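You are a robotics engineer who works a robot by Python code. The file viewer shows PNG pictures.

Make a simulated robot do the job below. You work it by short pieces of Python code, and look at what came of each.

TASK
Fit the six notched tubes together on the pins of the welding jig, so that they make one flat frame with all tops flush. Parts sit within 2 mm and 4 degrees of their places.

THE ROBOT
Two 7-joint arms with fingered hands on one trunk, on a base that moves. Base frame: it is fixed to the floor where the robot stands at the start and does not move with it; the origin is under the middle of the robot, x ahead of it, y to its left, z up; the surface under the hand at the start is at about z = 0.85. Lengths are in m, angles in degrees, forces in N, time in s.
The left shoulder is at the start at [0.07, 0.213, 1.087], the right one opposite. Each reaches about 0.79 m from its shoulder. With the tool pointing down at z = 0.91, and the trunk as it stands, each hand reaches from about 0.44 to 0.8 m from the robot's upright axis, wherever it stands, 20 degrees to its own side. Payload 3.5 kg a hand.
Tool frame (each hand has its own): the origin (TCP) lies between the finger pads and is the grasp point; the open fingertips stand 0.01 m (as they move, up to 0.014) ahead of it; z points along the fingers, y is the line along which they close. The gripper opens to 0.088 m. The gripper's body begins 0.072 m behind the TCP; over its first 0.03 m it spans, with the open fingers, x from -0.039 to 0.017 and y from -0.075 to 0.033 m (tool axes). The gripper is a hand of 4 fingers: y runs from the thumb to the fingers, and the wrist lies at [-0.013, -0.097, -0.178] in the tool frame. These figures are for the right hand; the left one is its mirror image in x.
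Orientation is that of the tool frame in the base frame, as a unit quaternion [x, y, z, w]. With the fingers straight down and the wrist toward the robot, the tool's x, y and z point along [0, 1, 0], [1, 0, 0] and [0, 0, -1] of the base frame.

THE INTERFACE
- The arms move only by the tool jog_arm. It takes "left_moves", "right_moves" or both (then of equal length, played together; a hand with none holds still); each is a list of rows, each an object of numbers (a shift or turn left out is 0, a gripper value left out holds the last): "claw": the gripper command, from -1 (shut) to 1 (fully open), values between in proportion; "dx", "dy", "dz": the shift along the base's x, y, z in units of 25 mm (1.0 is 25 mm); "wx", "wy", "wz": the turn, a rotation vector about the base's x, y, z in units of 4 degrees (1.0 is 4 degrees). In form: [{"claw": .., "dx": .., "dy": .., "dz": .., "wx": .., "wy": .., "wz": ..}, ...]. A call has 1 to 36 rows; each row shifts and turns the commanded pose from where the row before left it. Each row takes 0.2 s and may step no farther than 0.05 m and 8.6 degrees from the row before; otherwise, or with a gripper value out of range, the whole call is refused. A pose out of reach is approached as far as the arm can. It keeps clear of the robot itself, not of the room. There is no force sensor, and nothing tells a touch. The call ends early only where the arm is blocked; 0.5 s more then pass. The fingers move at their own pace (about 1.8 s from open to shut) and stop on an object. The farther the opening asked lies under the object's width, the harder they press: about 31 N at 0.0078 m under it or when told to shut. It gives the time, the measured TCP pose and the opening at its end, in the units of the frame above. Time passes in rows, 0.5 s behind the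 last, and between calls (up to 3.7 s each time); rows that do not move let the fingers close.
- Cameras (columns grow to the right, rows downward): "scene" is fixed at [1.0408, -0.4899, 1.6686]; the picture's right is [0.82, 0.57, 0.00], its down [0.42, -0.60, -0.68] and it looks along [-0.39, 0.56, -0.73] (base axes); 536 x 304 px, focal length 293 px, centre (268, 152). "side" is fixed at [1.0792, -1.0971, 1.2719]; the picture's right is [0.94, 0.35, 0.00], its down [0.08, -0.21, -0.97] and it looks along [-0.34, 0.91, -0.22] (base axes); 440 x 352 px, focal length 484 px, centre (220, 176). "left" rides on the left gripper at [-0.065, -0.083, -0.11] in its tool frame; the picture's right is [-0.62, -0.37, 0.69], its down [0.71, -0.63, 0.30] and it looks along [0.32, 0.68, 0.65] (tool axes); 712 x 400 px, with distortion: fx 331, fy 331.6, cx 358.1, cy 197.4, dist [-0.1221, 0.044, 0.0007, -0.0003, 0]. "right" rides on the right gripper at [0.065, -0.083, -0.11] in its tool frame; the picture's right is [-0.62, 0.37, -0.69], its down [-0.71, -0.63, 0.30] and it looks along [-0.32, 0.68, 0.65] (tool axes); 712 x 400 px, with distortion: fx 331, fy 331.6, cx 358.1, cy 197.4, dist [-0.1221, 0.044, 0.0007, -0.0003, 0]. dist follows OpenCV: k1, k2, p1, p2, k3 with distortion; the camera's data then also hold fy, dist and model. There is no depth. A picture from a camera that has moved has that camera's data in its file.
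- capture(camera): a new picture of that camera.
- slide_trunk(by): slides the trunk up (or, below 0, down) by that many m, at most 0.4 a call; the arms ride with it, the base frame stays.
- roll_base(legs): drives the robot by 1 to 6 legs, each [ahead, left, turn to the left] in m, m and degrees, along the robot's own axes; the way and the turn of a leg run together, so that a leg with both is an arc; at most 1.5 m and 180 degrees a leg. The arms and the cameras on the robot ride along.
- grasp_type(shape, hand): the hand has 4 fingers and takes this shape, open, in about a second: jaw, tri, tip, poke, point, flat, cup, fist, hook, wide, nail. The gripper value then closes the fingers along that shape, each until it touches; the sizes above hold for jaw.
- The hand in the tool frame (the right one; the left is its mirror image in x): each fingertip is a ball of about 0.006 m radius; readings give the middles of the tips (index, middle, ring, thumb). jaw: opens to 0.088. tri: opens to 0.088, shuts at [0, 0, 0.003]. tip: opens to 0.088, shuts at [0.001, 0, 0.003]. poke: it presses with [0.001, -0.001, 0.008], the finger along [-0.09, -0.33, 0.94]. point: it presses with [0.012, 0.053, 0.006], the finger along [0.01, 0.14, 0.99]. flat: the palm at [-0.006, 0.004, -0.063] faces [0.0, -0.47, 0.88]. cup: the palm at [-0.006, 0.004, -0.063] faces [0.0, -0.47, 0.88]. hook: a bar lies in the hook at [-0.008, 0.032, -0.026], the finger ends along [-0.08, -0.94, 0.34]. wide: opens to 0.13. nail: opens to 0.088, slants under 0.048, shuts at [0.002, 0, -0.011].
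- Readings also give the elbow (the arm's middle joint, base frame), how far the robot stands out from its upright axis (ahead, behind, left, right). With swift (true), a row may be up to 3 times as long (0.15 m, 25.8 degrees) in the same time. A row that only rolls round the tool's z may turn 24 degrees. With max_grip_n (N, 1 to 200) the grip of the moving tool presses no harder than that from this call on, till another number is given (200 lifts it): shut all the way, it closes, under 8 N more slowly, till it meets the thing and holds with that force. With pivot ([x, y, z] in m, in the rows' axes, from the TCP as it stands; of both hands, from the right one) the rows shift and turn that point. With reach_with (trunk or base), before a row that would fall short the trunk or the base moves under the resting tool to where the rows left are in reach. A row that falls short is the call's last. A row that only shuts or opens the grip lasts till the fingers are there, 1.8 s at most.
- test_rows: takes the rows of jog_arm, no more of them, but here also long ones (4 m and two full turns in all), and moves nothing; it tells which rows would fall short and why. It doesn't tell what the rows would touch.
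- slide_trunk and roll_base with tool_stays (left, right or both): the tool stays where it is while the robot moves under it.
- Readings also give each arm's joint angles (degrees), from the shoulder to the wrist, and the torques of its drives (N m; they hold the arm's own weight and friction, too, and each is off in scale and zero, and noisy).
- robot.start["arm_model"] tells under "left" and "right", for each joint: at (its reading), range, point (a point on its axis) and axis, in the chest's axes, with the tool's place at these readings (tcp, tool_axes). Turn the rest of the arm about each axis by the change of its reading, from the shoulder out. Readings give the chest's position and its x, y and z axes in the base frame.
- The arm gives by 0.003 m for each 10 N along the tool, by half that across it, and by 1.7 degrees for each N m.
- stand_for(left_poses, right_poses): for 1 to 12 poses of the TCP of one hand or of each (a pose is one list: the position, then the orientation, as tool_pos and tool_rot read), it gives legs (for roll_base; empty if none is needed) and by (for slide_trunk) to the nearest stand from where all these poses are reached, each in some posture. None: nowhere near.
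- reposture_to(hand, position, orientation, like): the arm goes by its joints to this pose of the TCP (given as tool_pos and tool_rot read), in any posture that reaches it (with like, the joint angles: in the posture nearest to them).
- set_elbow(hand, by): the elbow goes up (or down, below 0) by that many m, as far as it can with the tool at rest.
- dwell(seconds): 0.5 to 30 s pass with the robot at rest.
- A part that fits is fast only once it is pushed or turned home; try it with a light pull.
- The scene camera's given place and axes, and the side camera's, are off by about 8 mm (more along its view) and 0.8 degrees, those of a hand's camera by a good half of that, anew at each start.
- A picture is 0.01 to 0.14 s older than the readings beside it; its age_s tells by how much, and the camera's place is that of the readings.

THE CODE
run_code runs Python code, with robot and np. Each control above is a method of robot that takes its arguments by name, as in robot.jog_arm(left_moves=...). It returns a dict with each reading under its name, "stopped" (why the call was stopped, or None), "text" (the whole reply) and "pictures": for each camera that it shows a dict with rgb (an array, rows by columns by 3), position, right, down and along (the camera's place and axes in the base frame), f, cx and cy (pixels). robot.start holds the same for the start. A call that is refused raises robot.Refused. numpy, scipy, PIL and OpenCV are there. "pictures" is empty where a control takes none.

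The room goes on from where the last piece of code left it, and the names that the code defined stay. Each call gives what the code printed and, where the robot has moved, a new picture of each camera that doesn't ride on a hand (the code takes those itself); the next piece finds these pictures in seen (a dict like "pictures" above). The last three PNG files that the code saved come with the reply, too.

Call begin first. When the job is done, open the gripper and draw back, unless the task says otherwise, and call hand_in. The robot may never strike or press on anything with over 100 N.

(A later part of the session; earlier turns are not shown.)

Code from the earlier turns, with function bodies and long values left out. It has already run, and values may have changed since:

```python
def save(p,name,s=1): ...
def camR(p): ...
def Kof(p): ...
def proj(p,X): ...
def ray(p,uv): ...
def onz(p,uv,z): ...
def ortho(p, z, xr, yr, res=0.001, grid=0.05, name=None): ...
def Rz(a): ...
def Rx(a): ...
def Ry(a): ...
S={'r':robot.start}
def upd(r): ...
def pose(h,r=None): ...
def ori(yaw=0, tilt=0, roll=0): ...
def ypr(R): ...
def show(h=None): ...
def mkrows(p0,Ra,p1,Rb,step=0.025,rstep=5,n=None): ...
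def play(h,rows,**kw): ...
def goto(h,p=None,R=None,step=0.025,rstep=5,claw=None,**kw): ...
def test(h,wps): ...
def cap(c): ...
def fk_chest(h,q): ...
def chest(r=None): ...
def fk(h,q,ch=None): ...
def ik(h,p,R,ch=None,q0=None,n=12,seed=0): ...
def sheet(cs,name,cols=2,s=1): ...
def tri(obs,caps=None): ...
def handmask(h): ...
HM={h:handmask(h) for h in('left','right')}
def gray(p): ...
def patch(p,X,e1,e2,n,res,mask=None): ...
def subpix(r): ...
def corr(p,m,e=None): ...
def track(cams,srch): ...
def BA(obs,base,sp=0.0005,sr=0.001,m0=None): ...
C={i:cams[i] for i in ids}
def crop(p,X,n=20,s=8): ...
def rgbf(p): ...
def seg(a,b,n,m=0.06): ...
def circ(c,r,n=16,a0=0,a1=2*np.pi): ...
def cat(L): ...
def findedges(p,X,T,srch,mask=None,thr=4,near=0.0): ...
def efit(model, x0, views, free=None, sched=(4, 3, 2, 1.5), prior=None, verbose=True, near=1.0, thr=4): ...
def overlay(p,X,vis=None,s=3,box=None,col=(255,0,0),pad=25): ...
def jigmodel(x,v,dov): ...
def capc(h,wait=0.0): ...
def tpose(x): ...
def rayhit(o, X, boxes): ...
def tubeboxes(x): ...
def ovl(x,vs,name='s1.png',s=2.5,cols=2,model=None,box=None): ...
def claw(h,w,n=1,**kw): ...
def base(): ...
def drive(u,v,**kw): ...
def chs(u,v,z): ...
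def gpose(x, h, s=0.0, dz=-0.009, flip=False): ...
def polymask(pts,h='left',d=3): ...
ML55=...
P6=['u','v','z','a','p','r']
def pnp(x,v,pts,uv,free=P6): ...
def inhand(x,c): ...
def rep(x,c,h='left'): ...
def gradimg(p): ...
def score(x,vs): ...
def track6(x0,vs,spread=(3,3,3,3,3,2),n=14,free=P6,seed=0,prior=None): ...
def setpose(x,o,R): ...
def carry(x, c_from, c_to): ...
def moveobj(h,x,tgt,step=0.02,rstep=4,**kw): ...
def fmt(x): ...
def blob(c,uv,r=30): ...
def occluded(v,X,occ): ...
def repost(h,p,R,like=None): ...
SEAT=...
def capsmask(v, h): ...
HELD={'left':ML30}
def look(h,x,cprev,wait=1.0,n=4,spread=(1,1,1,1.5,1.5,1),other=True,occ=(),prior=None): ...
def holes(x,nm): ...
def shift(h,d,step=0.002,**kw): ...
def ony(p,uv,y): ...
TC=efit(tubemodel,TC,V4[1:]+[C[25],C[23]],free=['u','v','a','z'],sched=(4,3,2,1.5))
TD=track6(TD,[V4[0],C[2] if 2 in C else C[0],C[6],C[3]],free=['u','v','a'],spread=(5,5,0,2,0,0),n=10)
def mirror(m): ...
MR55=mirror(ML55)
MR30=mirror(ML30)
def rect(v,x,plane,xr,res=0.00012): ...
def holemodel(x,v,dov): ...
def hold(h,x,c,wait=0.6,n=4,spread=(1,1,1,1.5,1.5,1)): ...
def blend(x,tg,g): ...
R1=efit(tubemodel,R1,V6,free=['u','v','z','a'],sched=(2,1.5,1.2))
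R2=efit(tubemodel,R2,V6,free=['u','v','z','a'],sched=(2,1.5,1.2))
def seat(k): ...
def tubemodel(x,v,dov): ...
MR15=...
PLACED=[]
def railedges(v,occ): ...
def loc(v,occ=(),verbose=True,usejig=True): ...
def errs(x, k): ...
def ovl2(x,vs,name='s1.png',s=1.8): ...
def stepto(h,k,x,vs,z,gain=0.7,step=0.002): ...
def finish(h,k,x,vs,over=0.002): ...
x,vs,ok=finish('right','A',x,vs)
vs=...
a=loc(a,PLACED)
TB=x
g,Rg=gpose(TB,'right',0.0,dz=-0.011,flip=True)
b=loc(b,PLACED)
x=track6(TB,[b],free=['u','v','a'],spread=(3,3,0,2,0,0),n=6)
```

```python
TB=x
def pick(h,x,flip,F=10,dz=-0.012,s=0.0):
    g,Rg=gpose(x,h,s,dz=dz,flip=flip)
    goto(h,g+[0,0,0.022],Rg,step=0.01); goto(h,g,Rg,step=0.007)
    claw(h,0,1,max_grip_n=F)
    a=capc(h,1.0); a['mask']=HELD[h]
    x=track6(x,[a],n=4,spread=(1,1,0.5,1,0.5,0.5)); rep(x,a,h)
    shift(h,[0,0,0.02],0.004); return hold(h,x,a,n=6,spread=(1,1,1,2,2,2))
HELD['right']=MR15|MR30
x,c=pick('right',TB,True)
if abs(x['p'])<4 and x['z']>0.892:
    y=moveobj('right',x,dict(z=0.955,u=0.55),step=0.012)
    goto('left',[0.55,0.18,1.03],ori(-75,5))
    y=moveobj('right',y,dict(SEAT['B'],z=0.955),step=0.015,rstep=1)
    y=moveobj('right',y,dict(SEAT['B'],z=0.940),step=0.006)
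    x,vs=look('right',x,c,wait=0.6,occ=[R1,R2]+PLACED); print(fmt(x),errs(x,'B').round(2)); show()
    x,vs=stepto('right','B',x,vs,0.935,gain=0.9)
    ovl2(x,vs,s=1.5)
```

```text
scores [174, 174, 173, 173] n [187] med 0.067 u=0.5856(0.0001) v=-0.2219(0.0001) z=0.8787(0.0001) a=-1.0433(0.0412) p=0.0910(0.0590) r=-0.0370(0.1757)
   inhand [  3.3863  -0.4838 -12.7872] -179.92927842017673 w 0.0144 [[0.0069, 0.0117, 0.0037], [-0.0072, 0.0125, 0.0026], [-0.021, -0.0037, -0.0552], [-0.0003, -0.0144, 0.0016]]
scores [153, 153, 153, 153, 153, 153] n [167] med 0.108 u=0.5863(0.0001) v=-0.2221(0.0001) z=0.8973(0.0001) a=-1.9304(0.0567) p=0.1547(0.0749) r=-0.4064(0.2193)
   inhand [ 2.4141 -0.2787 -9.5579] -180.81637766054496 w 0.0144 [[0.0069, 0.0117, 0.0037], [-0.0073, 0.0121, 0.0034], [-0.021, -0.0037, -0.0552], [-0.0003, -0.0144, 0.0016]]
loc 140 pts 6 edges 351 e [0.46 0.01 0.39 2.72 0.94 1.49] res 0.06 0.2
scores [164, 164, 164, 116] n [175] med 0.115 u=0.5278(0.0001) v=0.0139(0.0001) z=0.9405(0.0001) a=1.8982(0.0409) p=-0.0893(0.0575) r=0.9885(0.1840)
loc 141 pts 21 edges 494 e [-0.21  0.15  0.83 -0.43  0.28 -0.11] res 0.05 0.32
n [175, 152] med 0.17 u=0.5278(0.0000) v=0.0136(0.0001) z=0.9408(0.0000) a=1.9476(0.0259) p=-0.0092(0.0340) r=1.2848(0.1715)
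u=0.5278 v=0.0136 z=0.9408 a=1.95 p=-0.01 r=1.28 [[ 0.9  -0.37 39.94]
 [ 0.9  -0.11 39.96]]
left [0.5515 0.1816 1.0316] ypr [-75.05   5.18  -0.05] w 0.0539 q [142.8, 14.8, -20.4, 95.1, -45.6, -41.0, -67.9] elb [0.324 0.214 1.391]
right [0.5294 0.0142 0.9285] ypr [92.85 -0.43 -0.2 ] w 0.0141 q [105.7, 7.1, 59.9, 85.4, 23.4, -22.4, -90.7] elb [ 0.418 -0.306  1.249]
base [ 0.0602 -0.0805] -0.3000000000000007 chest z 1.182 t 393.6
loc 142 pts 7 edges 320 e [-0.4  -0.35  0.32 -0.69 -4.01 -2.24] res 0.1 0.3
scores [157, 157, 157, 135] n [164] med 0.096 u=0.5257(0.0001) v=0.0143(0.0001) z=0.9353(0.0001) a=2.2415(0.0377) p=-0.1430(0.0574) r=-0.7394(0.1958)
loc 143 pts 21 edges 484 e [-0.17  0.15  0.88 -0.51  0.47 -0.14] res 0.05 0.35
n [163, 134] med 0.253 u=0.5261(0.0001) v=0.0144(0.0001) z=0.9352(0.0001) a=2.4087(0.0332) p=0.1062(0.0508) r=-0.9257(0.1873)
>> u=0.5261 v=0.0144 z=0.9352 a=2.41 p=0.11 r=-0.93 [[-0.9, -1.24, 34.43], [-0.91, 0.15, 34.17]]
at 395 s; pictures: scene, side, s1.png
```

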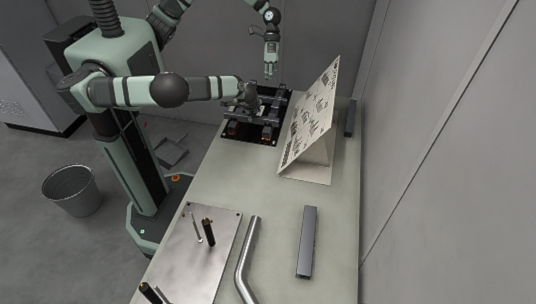

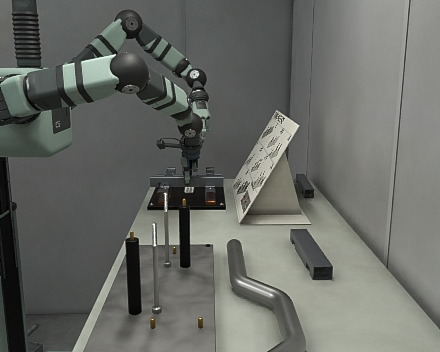

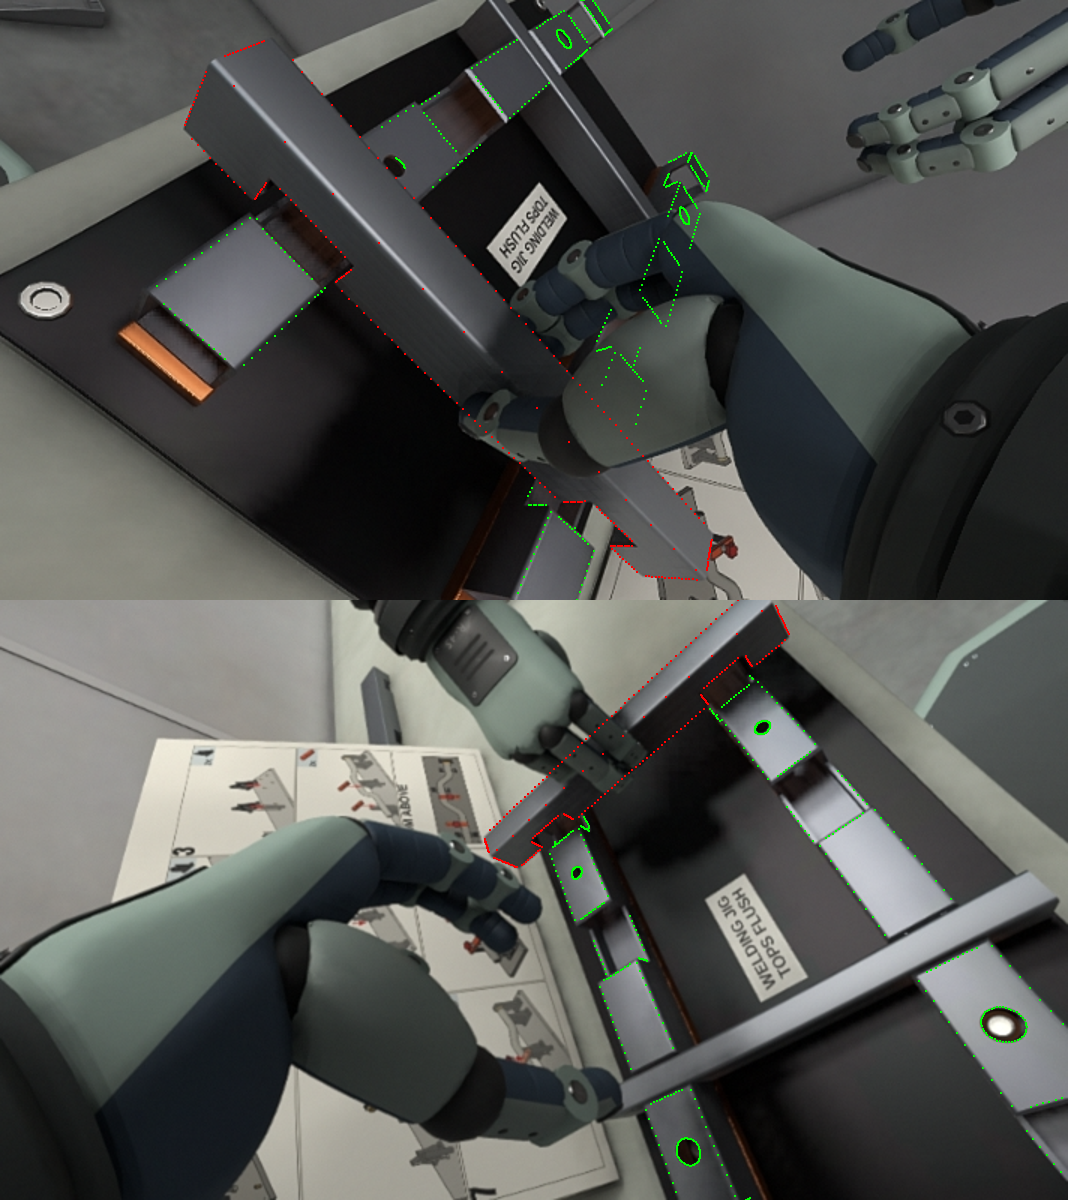

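```python
def insert(h,k,x,vs):
    for i in range(4):
        if np.abs(errs(x,k)[:,:2]).max()<0.7: break
        x,vs=stepto(h,k,x,vs,0.934,gain=0.6)
    else:
        if np.abs(errs(x,k)[:,:2]).max()>1.0: return x,vs,False
    x,vs=stepto(h,k,x,vs,0.9195,gain=0.6); e=errs(x,k)
    if not(np.abs(e[:,:2]).max()<1.3 and np.abs(e[:,2]-18.6).max()<2.5): return x,vs,False
    x,vs=stepto(h,k,x,vs,0.909,gain=0.6,step=0.0015); e=errs(x,k)
    if not(np.abs(e[:,:2]).max()<1.3 and e[:,2].max()<11.5): return x,vs,False
    return finish(h,k,x,vs)
x,vs,ok=insert('right','B',x,vs); print(ok)
ovl2(x,vs,s=1.5)
```

```text
loc 144 pts 8 edges 351 e [ 1.26  0.28  0.69  0.63 -0.06  2.14] res 0.06 0.22
scores [154, 154, 154, 148] n [165] med 0.115 u=0.5274(0.0001) v=0.0145(0.0001) z=0.9340(0.0001) a=2.0266(0.0408) p=-0.2925(0.0618) r=-0.0625(0.1971)
loc 145 pts 21 edges 479 e [-0.21  0.14  0.89 -0.53  0.52 -0.14] res 0.06 0.35
n [165, 132] med 0.158 u=0.5274(0.0001) v=0.0143(0.0001) z=0.9343(0.0000) a=2.0744(0.0266) p=-0.1904(0.0358) r=0.2246(0.1668)
>> u=0.5274 v=0.0143 z=0.9343 a=2.07 p=-0.19 r=0.22 [[0.63, -0.43, 33.14], [0.62, 0.14, 33.6]]
loc 146 pts 8 edges 368 e [ 0.3  -0.08  0.    0.43 -1.86  2.23] res 0.06 0.27
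scores [134, 134, 133, 89] n [134] med 0.108 u=0.5267(0.0001) v=0.0155(0.0001) z=0.9195(0.0001) a=1.9196(0.0516) p=0.1194(0.0858) r=-0.9373(0.1993)
loc 147 pts 22 edges 480 e [-0.21  0.17  0.93 -0.45  0.42 -0.14] res 0.05 0.34
n [137, 128] med 0.187 u=0.5267(0.0001) v=0.0153(0.0001) z=0.9197(0.0001) a=1.9135(0.0315) p=0.0834(0.0496) r=-0.7229(0.1876)
>> u=0.5267 v=0.0153 z=0.9197 a=1.91 p=0.08 r=-0.72 [[-0.28, 0.34, 18.91], [-0.28, 0.51, 18.71]]
loc 148 pts 7 edges 325 e [ 0.79  0.35  0.89 -0.09 -2.51  1.62] res 0.05 0.25
scores [115, 115, 115, 115] n [124] med 0.099 u=0.5274(0.0001) v=0.0151(0.0001) z=0.9088(0.0001) a=1.9066(0.0645) p=-0.4551(0.0962) r=-1.0506(0.2055)
loc 149 pts 22 edges 488 e [-0.2   0.13  0.9  -0.45  0.46 -0.18] res 0.05 0.32
n [124, 105] med 0.11 u=0.5273(0.0000) v=0.0151(0.0001) z=0.9087(0.0001) a=1.8445(0.0296) p=-0.5428(0.0498) r=-1.1094(0.1685)
>> u=0.5273 v=0.0151 z=0.9087 a=1.84 p=-0.54 r=-1.11 [[0.7, -0.0, 7.18], [0.7, 0.0, 8.51]]
loc 150 pts 6 edges 320 e [ 0.93 -0.33  0.1   1.34 -1.02  1.5 ] res 0.08 0.26
scores [103, 103, 103, 90] n [123] med 0.085 u=0.5273(0.0002) v=0.0152(0.0001) z=0.9006(0.0001) a=1.8642(0.0862) p=-0.1522(0.1103) r=-0.1911(0.2115)
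loc 151 pts 22 edges 495 e [-0.24  0.18  0.86 -0.44  0.43 -0.11] res 0.05 0.33
n [123, 115] med 0.168 u=0.5274(0.0001) v=0.0150(0.0001) z=0.9008(0.0001) a=1.9101(0.0355) p=-0.0782(0.0447) r=-0.0076(0.1884)
>> u=0.5274 v=0.0150 z=0.9008 a=1.91 p=-0.08 r=-0.01 [[0.56, 0.37, -0.24], [0.56, 0.53, -0.05]]
True
at 404 s; pictures: scene, side, s1.png
```

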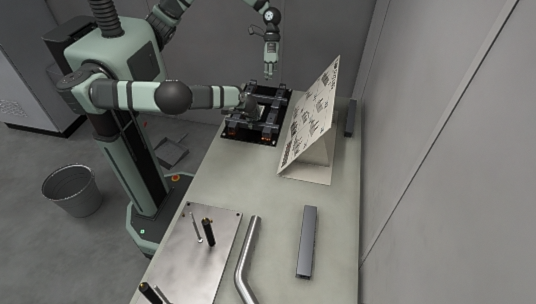

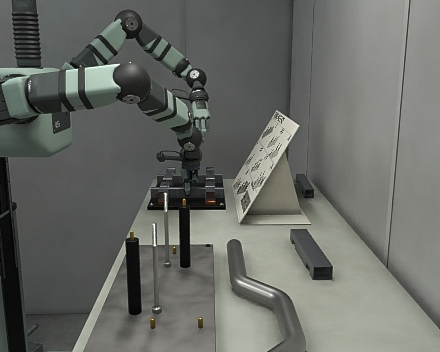

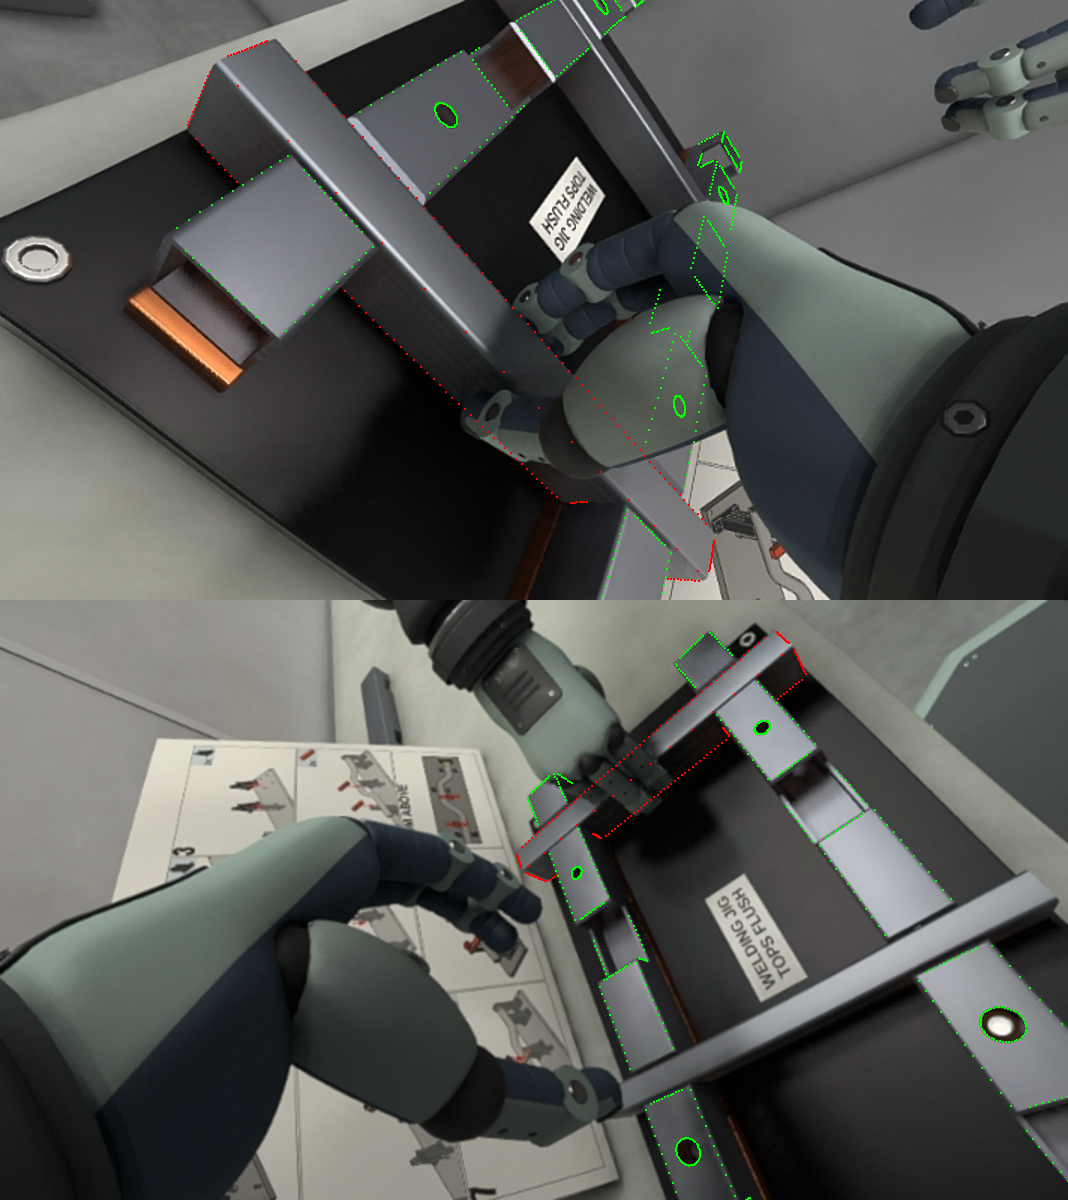

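```python
claw('right',x['W']+0.02,1); shift('right',[0,0,0.06],0.012)
TB=x; PLACED.append(TB)
for k in 'CD': SEAT[k]['u']+=0.0003
goto('right',[0.50,-0.15,1.08],ori(60,5)); goto('right',[0.52,-0.36,1.10],ori(10,5),claw=0.062/0.044-1)
goto('left',[0.45,0.26,1.13],ori(-50,10))
drive(0.21,-0.07); show()
g,Rg=gpose(TC,'right',0.0,dz=-0.012)
print(test('right',[(g+[0,0,0.1],Rg),(g,Rg)])[:100])
goto('right',g+[0,0,0.11],Rg); a=capc('right',0.5); a['mask']=HM['right']
goto('right',g+[0,0,0.05],Rg,step=0.012); b=capc('right',0.5); b['mask']=HM['right']; show('right')
x=track6(TC,[b],free=['u','v','a'],spread=(2,2,0,1,0,0),n=4)
xx=efit(tubemodel,x,[a,b],free=['u','v','a','z','L','c0','c1','W'],sched=(2,1.5,1.2))
ovl(x,[a,b],'s1.png',s=1.5,cols=1,box=(0,0,712,400))
```

```text
goto err [-0.0009  0.0033 -0.0007] 0.2567286818258609
left [0.6006 0.2728 1.1287] ypr [-49.76   9.86   0.15] w 0.0539 q [167.4, 7.1, -43.8, 112.6, -46.3, -44.8, -58.0] elb [0.368 0.197 1.463]
right [ 0.6686 -0.3457  1.0993] ypr [9.79 5.09 0.1 ] w 0.0649 q [147.6, 59.8, 54.5, 118.5, 68.4, -8.2, -42.5] elb [ 0.383 -0.529  1.316]
base [ 0.2078 -0.073 ] -0.3999999999999986 chest z 1.1846 t 417.1
every row is in reach
right fingertips at the last pose, as now bent (base frame): [[0.947, -0.074, 
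right [ 0.8255 -0.4027  0.9156] ypr [ 3.99 -0.09 -0.35] w 0.0649 q [110.5, 47.5, 46.3, 82.0, 31.8, 2.7, -56.8] elb [ 0.487 -0.488  1.238]
base [ 0.2077 -0.0731] -0.3999999999999986 chest z 1.184 t 422.1
scores [158, 158, 158, 158] n [194] med 0.224 u=0.8278(0.0000) v=-0.4043(0.0000) a=94.0972(0.0318)
n [124, 187] med 0.226 u=0.8244(0.0002) v=-0.4016(0.0002) a=93.9826(0.0295) z=0.8844(0.0003) L=0.2114(0.0005) c0=-0.0672(0.0003) c1=0.0664(0.0002) W=0.0380(0.0001)
at 422 s; pictures: scene, side, s1.png
```

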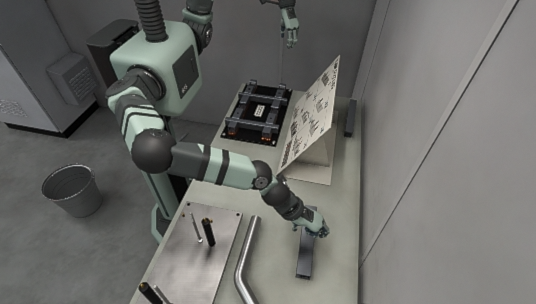

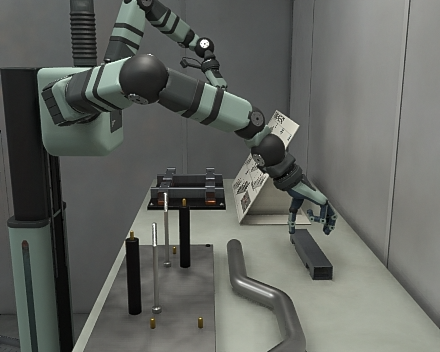

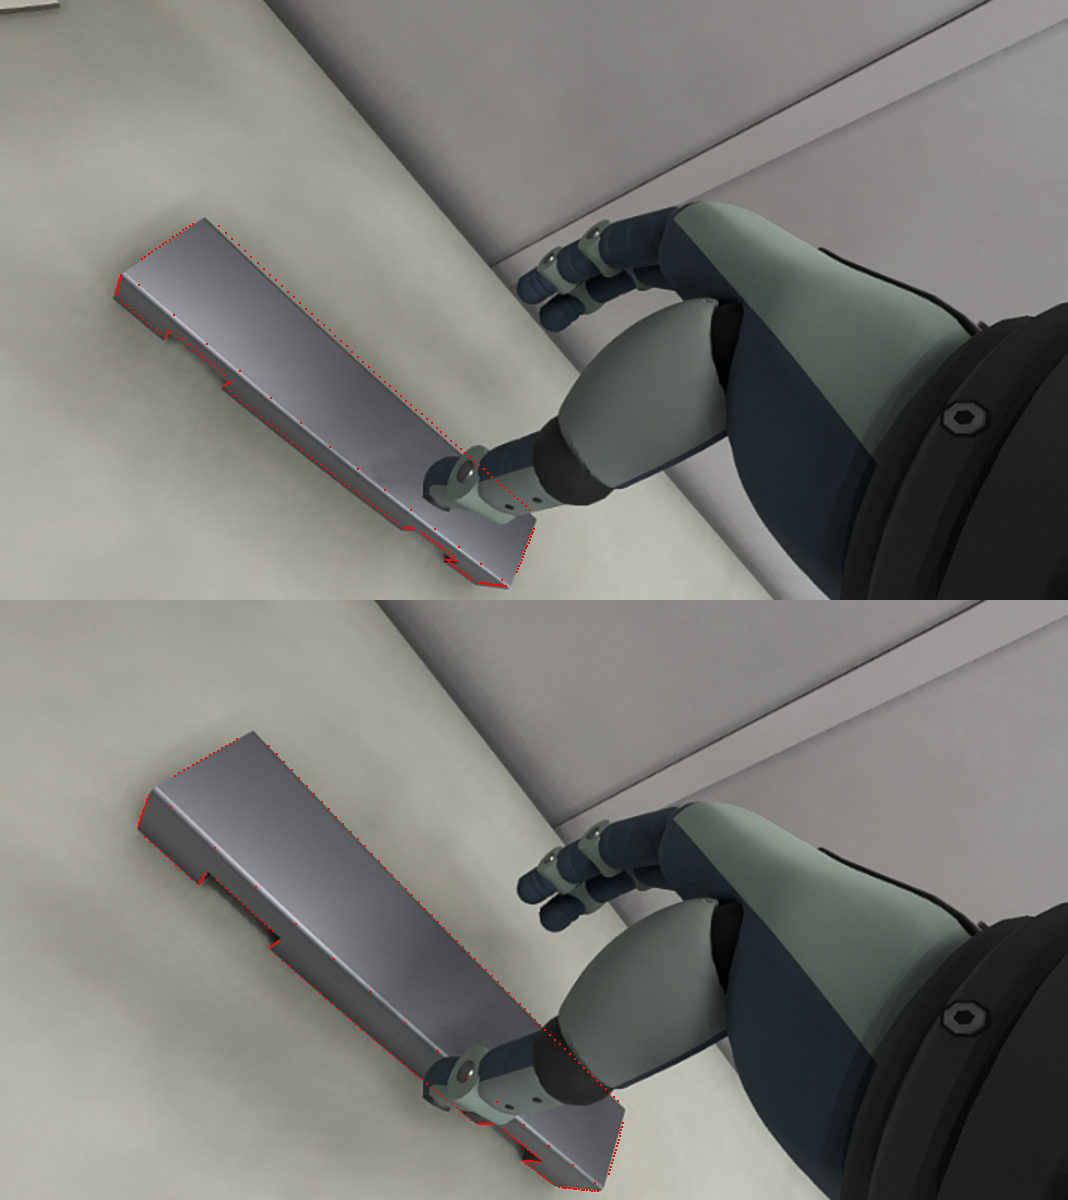

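```python
TC=x
HELD['right']=MR55|MR30
x,c=pick('right',TC,False,F=12)
if abs(x['p'])<4 and x['z']>0.892:
    y=moveobj('right',x,dict(z=0.96,p=0,r=0),step=0.012)
    y=moveobj('right',y,dict(u=0.76,v=-0.33),step=0.012)
    drive(0.07,-0.07); x,c=hold('right',x,c); show()
ovl(x,[c],'s1.png',s=1.5,cols=1,box=(0,0,712,400))
```

```text
scores [151, 151, 150, 150] n [163] med 0.074 u=0.8260(0.0001) v=-0.4043(0.0001) z=0.8786(0.0001) a=94.1233(0.0365) p=0.0097(0.0510) r=0.0150(0.1672)
   inhand [ -0.3256  -1.9388 -10.4014] -0.11736346259363284 w 0.0312 [[0.0063, 0.0196, 0.004], [-0.0066, 0.0209, 0.0031], [-0.0215, -0.0054, -0.0527], [0.0012, -0.0276, 0.0029]]
scores [153, 153, 153, 153, 153, 153] n [168] med 0.063 u=0.8262(0.0001) v=-0.4054(0.0001) z=0.8980(0.0001) a=94.8209(0.0341) p=-2.4415(0.0446) r=0.1810(0.1630)
   inhand [ -0.6805  -4.3749 -10.0963] 0.48411015224147125 w 0.032 [[0.0076, 0.0204, 0.003], [-0.0066, 0.0209, 0.0031], [-0.0211, -0.004, -0.055], [-0.0013, -0.0265, 0.0023]]
scores [137, 137, 137, 58] n [159] med 0.071 u=0.6209(0.0001) v=-0.3260(0.0001) z=0.9588(0.0001) a=94.5321(0.0392) p=1.1596(0.0564) r=-0.6260(0.1580)
   inhand [ 0.0333 -4.4918 -9.8933] 0.35148510496765706 w 0.0324 [[0.0063, 0.0202, 0.0032], [-0.007, 0.0202, 0.0033], [-0.0211, -0.004, -0.055], [-0.0016, -0.0274, 0.0031]]
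left [0.4625 0.2751 1.1289] ypr [-49.74   9.9    0.31] w 0.0539 q [167.4, 7.1, -43.9, 112.7, -46.3, -44.8, -58.1] elb [0.228 0.201 1.465]
right [ 0.6254 -0.3261  0.9489] ypr [ 4.18 -0.13 -2.1 ] w 0.0324 q [118.8, 48.5, 49.2, 106.1, 44.4, 16.8, -42.5] elb [ 0.335 -0.488  1.271]
base [ 0.069  -0.0683] -0.3000000000000007 chest z 1.1839 t 435.6
at 436 s; pictures: scene, side, s1.png
```

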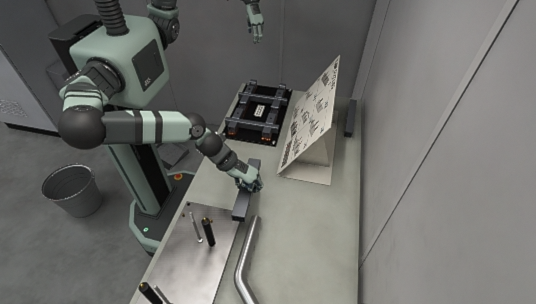

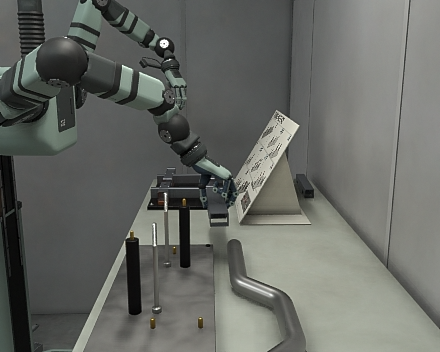

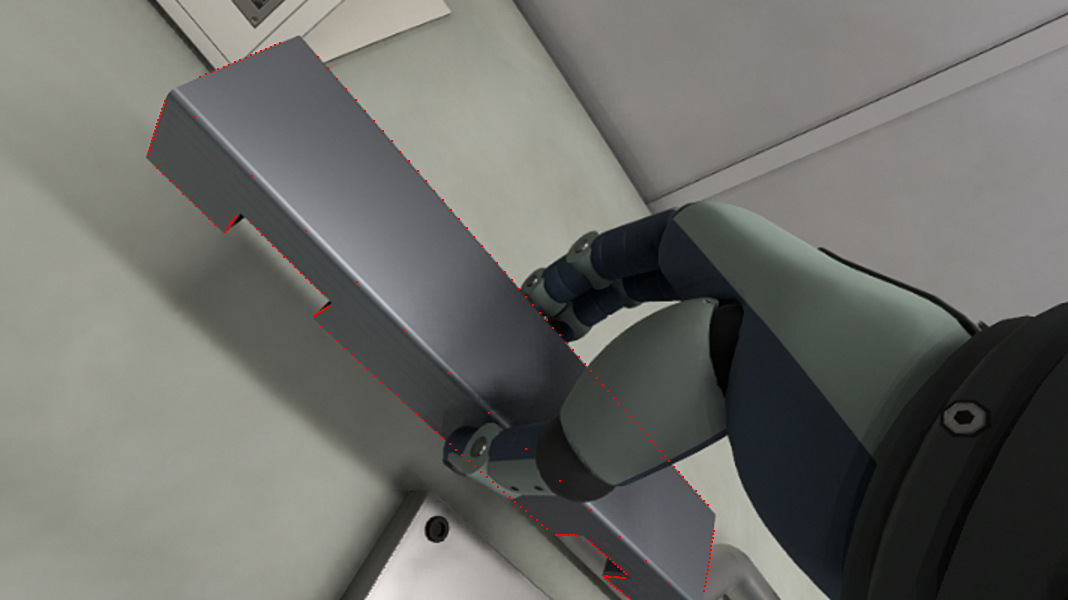

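```python
y=moveobj('right',x,dict(u=0.56,v=-0.20,p=0,r=0),step=0.015)
y=moveobj('right',y,dict(a=140),rstep=4); y=moveobj('right',y,dict(a=181.84),rstep=4)
drive(0.04,0.01); x,c=hold('right',x,c,n=6); 
goto('left',[0.50,0.33,1.08],ori(-70,5)); goto('left',[0.55,0.275,1.03],ori(-75,5))
if abs(x['p'])<4:
    sC=dict(SEAT['C'],a=SEAT['C']['a']+180)
    y=moveobj('right',x,dict(sC,z=0.955),step=0.015,rstep=1)
    y=moveobj('right',y,dict(sC,z=0.940),step=0.006)
    x,vs=look('right',x,c,wait=0.6,occ=[R1,R2]+PLACED); print(fmt(x),errs(x,'C').round(2)); show()
    x,vs=stepto('right','C',x,vs,0.935,gain=0.8)
    ovl2(x,vs,s=1.5)
```

```text
scores [138, 137, 137, 137, 137, 30] n [153] med 0.085 u=0.5301(0.0001) v=-0.1202(0.0001) z=0.9597(0.0001) a=-179.1365(0.0382) p=2.6625(0.0572) r=0.3704(0.1787)
   inhand [ 1.4416 -2.2798 -9.8206] -360.33621614448947 w 0.0315 [[0.0078, 0.0197, 0.0041], [-0.007, 0.0202, 0.0033], [-0.0211, -0.004, -0.055], [-0.0003, -0.0272, 0.0029]]
loc 158 pts 0 edges 241 e [ 0.1   0.17  0.64 -0.31  1.76 -0.15] res - 0.25
scores [133, 133, 133, 133] n [149] med 0.119 u=0.5251(0.0001) v=0.1104(0.0001) z=0.9401(0.0001) a=-178.3322(0.0348) p=0.5515(0.0518) r=0.6412(0.1767)
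loc 159 pts 31 edges 417 e [0.25 0.35 0.37 0.03 1.61 0.25] res 0.05 0.29
n [150, 132] med 0.133 u=0.5252(0.0000) v=0.1103(0.0001) z=0.9401(0.0000) a=-178.3069(0.0268) p=0.5219(0.0345) r=0.4924(0.1573)
u=0.5252 v=0.1103 z=0.9401 a=-178.31 p=0.52 r=0.49 [[-1.39 -0.4  39.85]
 [-1.39 -0.77 38.58]]
left [0.5495 0.2763 1.0288] ypr [-74.7    4.78  -0.28] w 0.0539 q [138.1, 13.6, -22.9, 88.3, -53.2, -41.0, -61.9] elb [0.325 0.303 1.377]
right [0.5255 0.113  0.9291] ypr [92.02  0.43  1.37] w 0.0316 q [104.6, 4.1, 59.8, 79.1, 24.4, -26.3, -90.2] elb [ 0.403 -0.201  1.245]
base [0.0405 0.011 ] -0.1999999999999993 chest z 1.1836 t 454.5
loc 160 pts 0 edges 239 e [ 0.7   0.07 -0.19 -0.42  4.22 -0.49] res - 0.31
scores [132, 132, 132, 132] n [147] med 0.111 u=0.5240(0.0001) v=0.1100(0.0001) z=0.9350(0.0001) a=-177.8767(0.0339) p=-0.1411(0.0495) r=0.1255(0.1784)
loc 161 pts 30 edges 413 e [ 0.35  0.36  0.43 -0.06  1.93  0.11] res 0.04 0.28
n [148, 131] med 0.124 u=0.5242(0.0000) v=0.1099(0.0001) z=0.9352(0.0000) a=-177.8233(0.0262) p=-0.2269(0.0334) r=-0.0336(0.1631)
>> u=0.5242 v=0.1099 z=0.9352 a=-177.82 p=-0.23 r=-0.03 [[0.06, -0.82, 34.0], [0.05, -0.0, 34.55]]
at 456 s; pictures: scene, side, s1.png
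```

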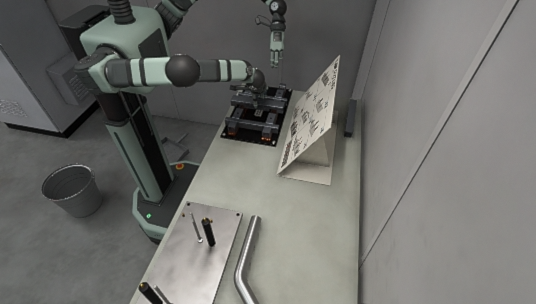

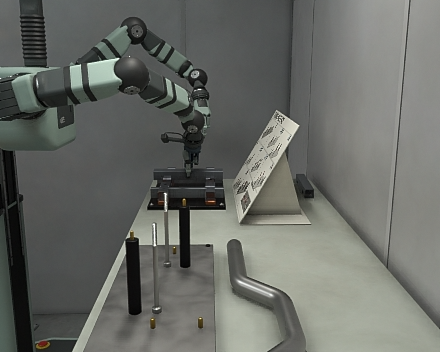

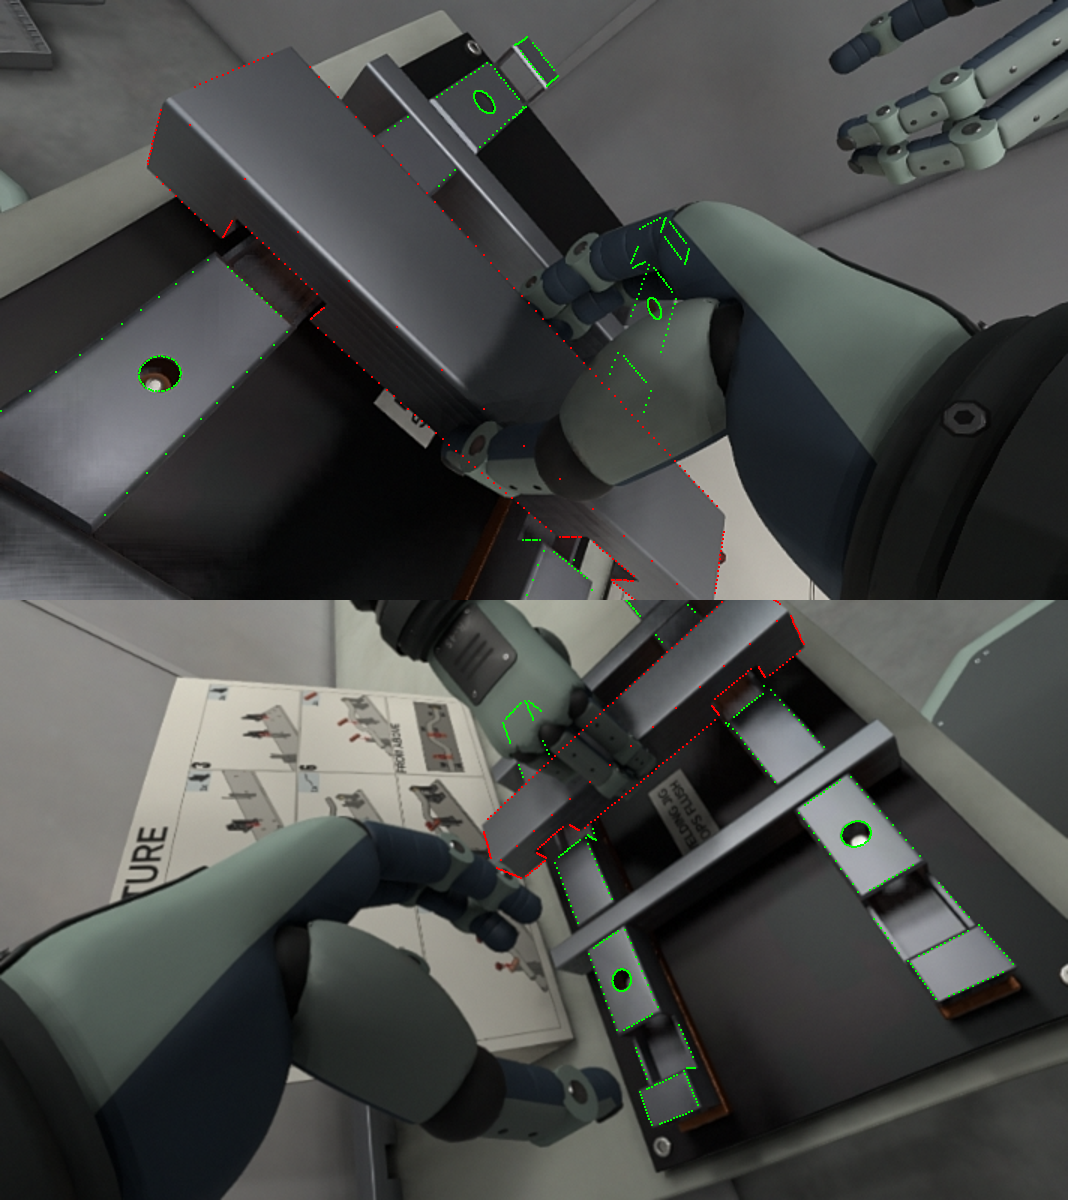

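```python
x,vs,ok=insert('right','C',x,vs); print(ok)
ovl2(x,vs,s=1.5)
```

```text
loc 162 pts 0 edges 236 e [ 0.22 -0.63 -0.4  -0.58  1.79 -0.96] res - 0.25
scores [134, 133, 133, 133] n [149] med 0.114 u=0.5248(0.0001) v=0.1094(0.0001) z=0.9338(0.0001) a=-178.4018(0.0345) p=-0.2187(0.0515) r=0.3010(0.1728)
loc 163 pts 30 edges 414 e [ 0.31  0.38  0.41 -0.03  1.87  0.12] res 0.04 0.28
n [149, 134] med 0.109 u=0.5249(0.0000) v=0.1093(0.0000) z=0.9338(0.0000) a=-178.3694(0.0259) p=-0.2614(0.0339) r=0.1651(0.1533)
>> u=0.5249 v=0.1093 z=0.9338 a=-178.37 p=-0.26 r=0.17 [[-0.63, 0.5, 32.56], [-0.63, -0.02, 33.2]]
loc 164 pts 0 edges 242 e [-0.46 -0.95  0.18  0.6   0.94  0.38] res - 0.32
scores [109, 109, 109, 109] n [129] med 0.171 u=0.5239(0.0001) v=0.1090(0.0001) z=0.9200(0.0001) a=-178.6451(0.0495) p=0.6884(0.0715) r=0.4326(0.1821)
loc 165 pts 31 edges 449 e [ 0.37  0.4   0.47 -0.03  2.02  0.04] res 0.04 0.28
n [130, 134] med 0.127 u=0.5242(0.0001) v=0.1094(0.0000) z=0.9194(0.0000) a=-178.3193(0.0301) p=0.1712(0.0357) r=0.1723(0.1563)
>> u=0.5242 v=0.1094 z=0.9194 a=-178.32 p=0.17 r=0.17 [[-0.14, 0.39, 18.7], [-0.14, -0.01, 18.28]]
loc 166 pts 0 edges 242 e [-0.8  -0.16  0.88 -0.15  0.88 -0.16] res - 0.33
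scores [102, 101, 101, 101] n [112] med 0.117 u=0.5242(0.0001) v=0.1095(0.0001) z=0.9089(0.0001) a=-177.8556(0.0582) p=0.1376(0.0558) r=0.2906(0.1835)
loc 167 pts 29 edges 452 e [ 0.3   0.31  0.45 -0.01  1.99  0.08] res 0.04 0.28
n [113, 129] med 0.142 u=0.5242(0.0001) v=0.1095(0.0001) z=0.9088(0.0000) a=-177.9085(0.0433) p=0.1837(0.0386) r=0.1929(0.1676)
>> u=0.5242 v=0.1095 z=0.9088 a=-177.91 p=0.18 r=0.19 [[-0.13, -0.22, 8.11], [-0.13, 0.39, 7.66]]
loc 168 pts 0 edges 222 e [ 0.49 -0.09  0.03  0.11  0.48  0.16] res - 0.28
scores [98, 98, 97, 97] n [113] med 0.112 u=0.5242(0.0001) v=0.1095(0.0001) z=0.9011(0.0001) a=-177.8083(0.0677) p=-0.1551(0.0826) r=0.3002(0.1528)
loc 169 pts 29 edges 458 e [0.33 0.36 0.45 0.06 2.02 0.07] res 0.04 0.28
n [109, 139] med 0.122 u=0.5240(0.0000) v=0.1095(0.0001) z=0.9009(0.0000) a=-177.9129(0.0389) p=-0.0060(0.0392) r=0.1751(0.1588)
>> u=0.5240 v=0.1095 z=0.9009 a=-177.91 p=-0.01 r=0.18 [[0.16, -0.26, -0.01], [0.16, 0.34, 0.01]]
True
at 465 s; pictures: scene, side, s1.png
```

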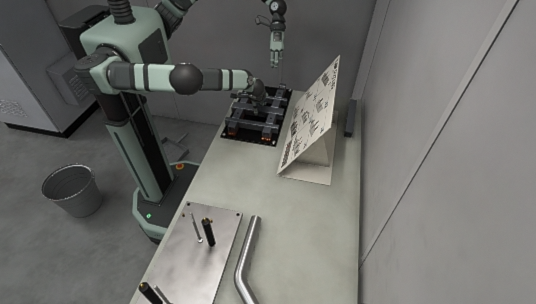

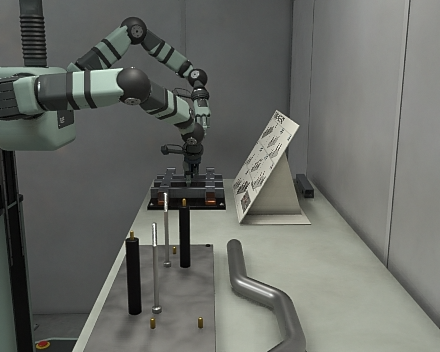

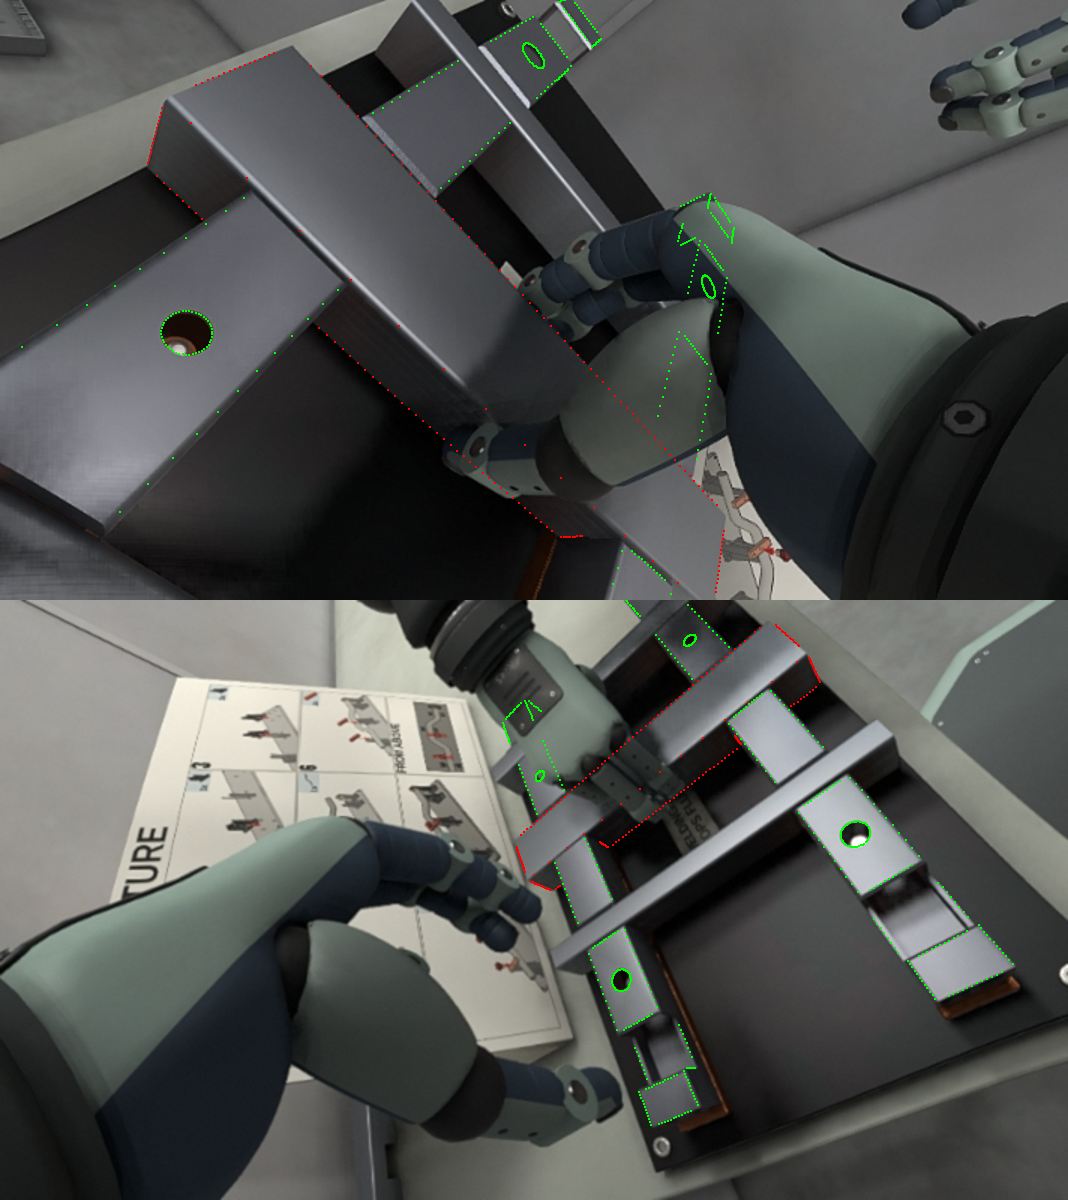

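```python
claw('right',x['W']+0.018,1); shift('right',[0,0,0.07],0.012)
TC=x; PLACED.append(TC)
goto('right',[0.50,-0.10,1.08],ori(60,5)); goto('right',[0.46,-0.30,1.15],ori(15,10))
goto('left',[0.52,0.40,1.12],ori(-30,10)); goto('left',[0.48,0.46,1.12],ori(-10,5)); show()
drive(0.15,-0.01); drive(0.275,-0.01); show()
for vv in (0.293,0.385):
    s=ik('left',np.array([0.912,vv,0.872]),ori(-2,0,-12),q0=S['r']['left_joint angles'],n=4)
    print([(round(a),b.round(),fk('left',b)[2][3:6].round(3)) for a,b in s[:1]])
w=[([0.82,0.42,1.05],ori(-25,10,-5)),([0.87,0.39,0.98],ori(-20,5,-10))]
print(test('left',w)[:100])
V7=[]
goto('left',*w[0]); a=capc('left',0.5); a['mask']=ML55; V7.append(a); show('left')
sheet(V7,'s1.png',cols=1,s=2)
```

```text
left [0.4828 0.4607 1.1204] ypr [-9.95  4.91 -0.38] w 0.0539 q [161.2, 14.6, -50.2, 101.6, -39.6, -30.8, -32.1] elb [0.223 0.318 1.444]
right [ 0.4602 -0.3001  1.1495] ypr [14.69 10.11 -0.24] w 0.0576 q [157.0, 62.2, 55.9, 113.3, 80.6, -21.9, -55.7] elb [ 0.189 -0.454  1.325]
base [0.0405 0.011 ] -0.1999999999999993 chest z 1.1842 t 478.0
left [0.7119 0.44   1.1191] ypr [-9.87  5.   -0.45] w 0.0539 q [161.1, 14.7, -50.0, 101.4, -39.5, -30.8, -32.1] elb [0.449 0.295 1.442]
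right [ 0.6923 -0.3202  1.1488] ypr [15.01 10.05 -0.06] w 0.0576 q [156.8, 62.3, 55.9, 113.2, 80.4, -21.7, -55.7] elb [ 0.423 -0.478  1.327]
base [ 0.2699 -0.0117] -0.10000000000000142 chest z 1.1833 t 481.6
[(65, array([100.,  43.,  47.,  69.,  19.,  -8., -49.]), array([[0.574, 0.385, 1.202],
       [0.769, 0.351, 1.097],
       [0.817, 0.346, 1.043]]))]
[(53, array([ 98.,  45.,  40.,  55.,  12., -22., -52.]), array([[0.566, 0.396, 1.191],
       [0.763, 0.427, 1.09 ],
       [0.817, 0.438, 1.043]]))]
every row is in reach
left fingertips at the last pose, as now bent (base frame): [[0.717, 0.656, 0.
left [0.8197 0.4194 1.0496] ypr [-24.82   9.8   -4.89] w 0.0539 q [135.8, 27.2, -28.3, 68.2, -41.2, -43.6, -27.4] elb [0.538 0.348 1.349]
base [ 0.2699 -0.0117] -0.10000000000000142 chest z 1.1844 t 483.9
at 484 s; pictures: scene, side, s1.png
```

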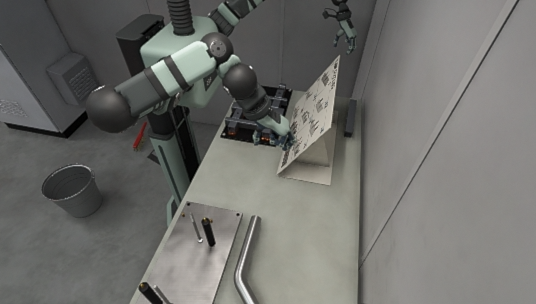

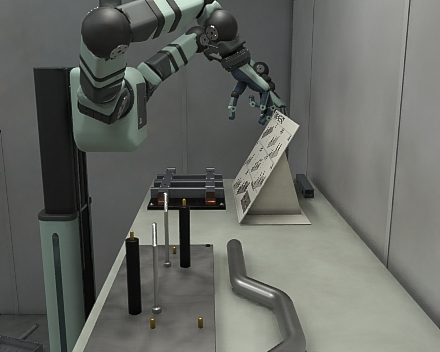

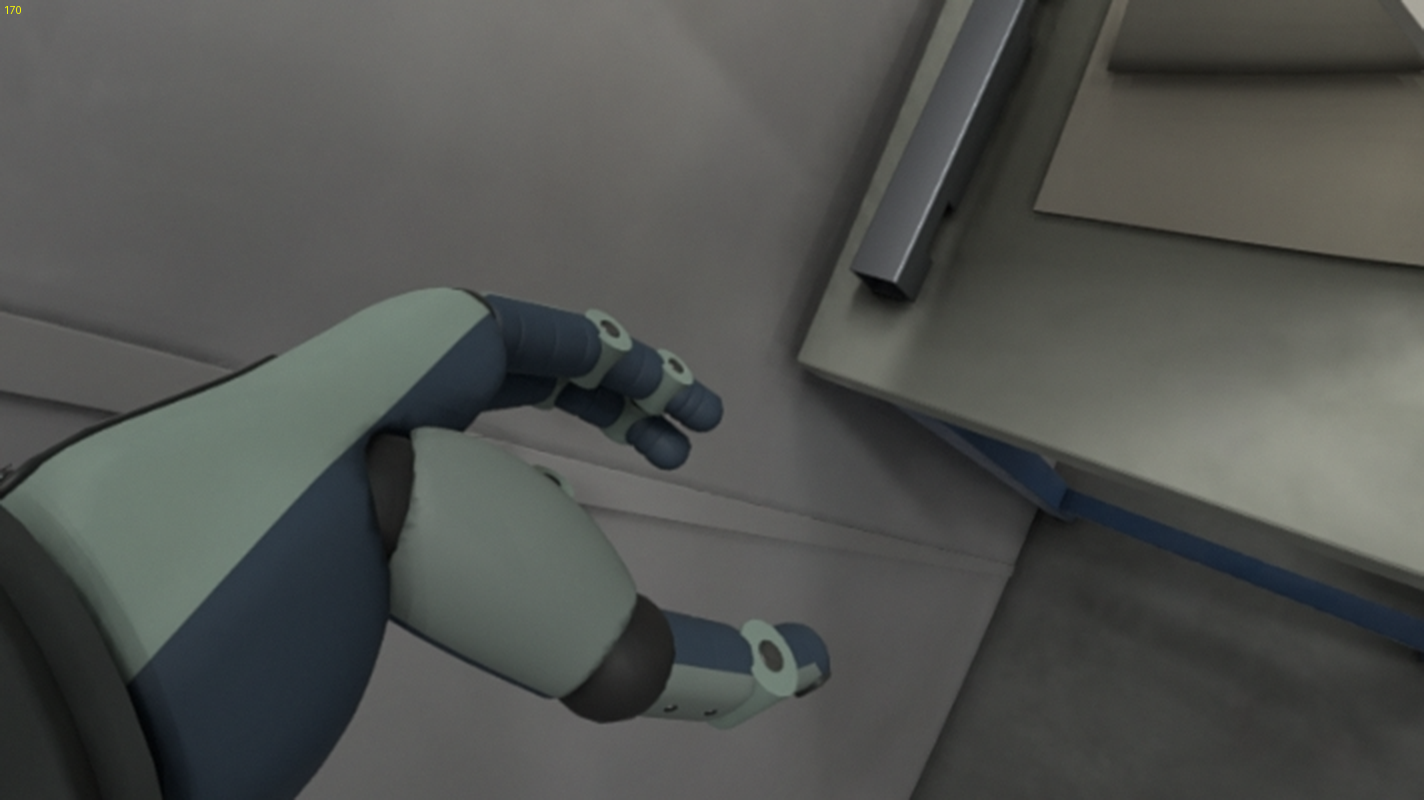

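```python
print('wall',onz(V7[0],[(517,256),(503,290),(455,399)],0)); print('table',onz(V7[0],[(399,180),(470,5),(711,287)],0.8485)); print('base plate',onz(V7[0],[(517,105)],0.85),'wedge',onz(V7[0],[(555,35),(708,35)],0.851))
TD=track6(TD,[V7[0],C[81]],free=['u','v','a'],spread=(3,3,0,2,0,0),n=8)
p=np.array([0.66,0.50,1.14]); R=ori(-15,5,-5); goto('left',p,R)
s=[b for a_,b in ik('left',p,R,n=10) if b[2]>20 and b[0]>90]; print(s[:2])
repost('left',p,R,s[0]); show('left')
goto('left',[0.84,0.42,1.02],ori(-10,3,-10)); goto('left',[0.89,0.36,0.95],ori(-3,0,-10),step=0.015); show('left')
a=capc('left',0.5); a['mask']=ML55
x=track6(TD,[a],free=['u','v','a'],spread=(2,2,0,1,0,0),n=6)
ovl(x,[V7[0],a],'s1.png',s=1.5,cols=1,box=(0,0,712,400))
```

```text
wall [[0.965  0.3571 0.    ]
 [0.9603 0.4778 0.    ]
 [0.9449 0.8744 0.    ]]
table [[0.9508 0.358  0.8485]
 [0.9608 0.1198 0.8485]
 [0.6726 0.3494 0.8485]]
base plate [[0.8555 0.2429 0.85  ]] wedge [[0.8464 0.1599 0.851 ]
 [0.7316 0.1568 0.851 ]]
scores [85, 84, 84, 83, 83, 63] n [99, 44] med 0.294 u=0.9232(0.0001) v=0.1968(0.0002) a=91.8975(0.1014)
[]
Traceback (most recent call last):
  File "code68", line 6, in <module>
    repost('left',p,R,s[0]); show('left')
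                      ~^^^
IndexError: list index out of range
at 487 s; pictures: scene, side
```

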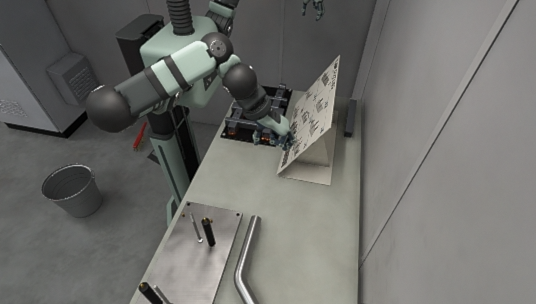

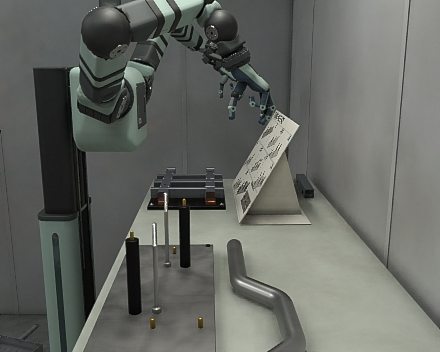

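```python
p=np.array([0.68,0.50,1.06]); R=ori(-15,5,-8)
for q0 in ([140,60,50,100,50,-20,-60],[130,70,60,100,60,-20,-70]):
    print([(round(a_),b.round(),fk('left',b)[2][3].round(3)) for a_,b in ik('left',p,R,q0=q0,n=1)])
goto('left',p,R); show('left')
```

```text
[(1, array([ 164.,   84.,   37.,   78.,   83.,  -20., -105.]), array([0.378, 0.492, 1.226]))]
[(1, array([ 164.,   84.,   37.,   78.,   83.,  -20., -105.]), array([0.378, 0.492, 1.226]))]
left [0.6802 0.5005 1.0575] ypr [-14.98   4.99  -7.99] w 0.0539 q [151.6, 31.2, -57.7, 87.4, -55.3, -35.6, -33.9] elb [0.47  0.376 1.386]
base [ 0.2699 -0.0116] -0.10000000000000142 chest z 1.1836 t 488.2
at 488 s; pictures: scene, side
```

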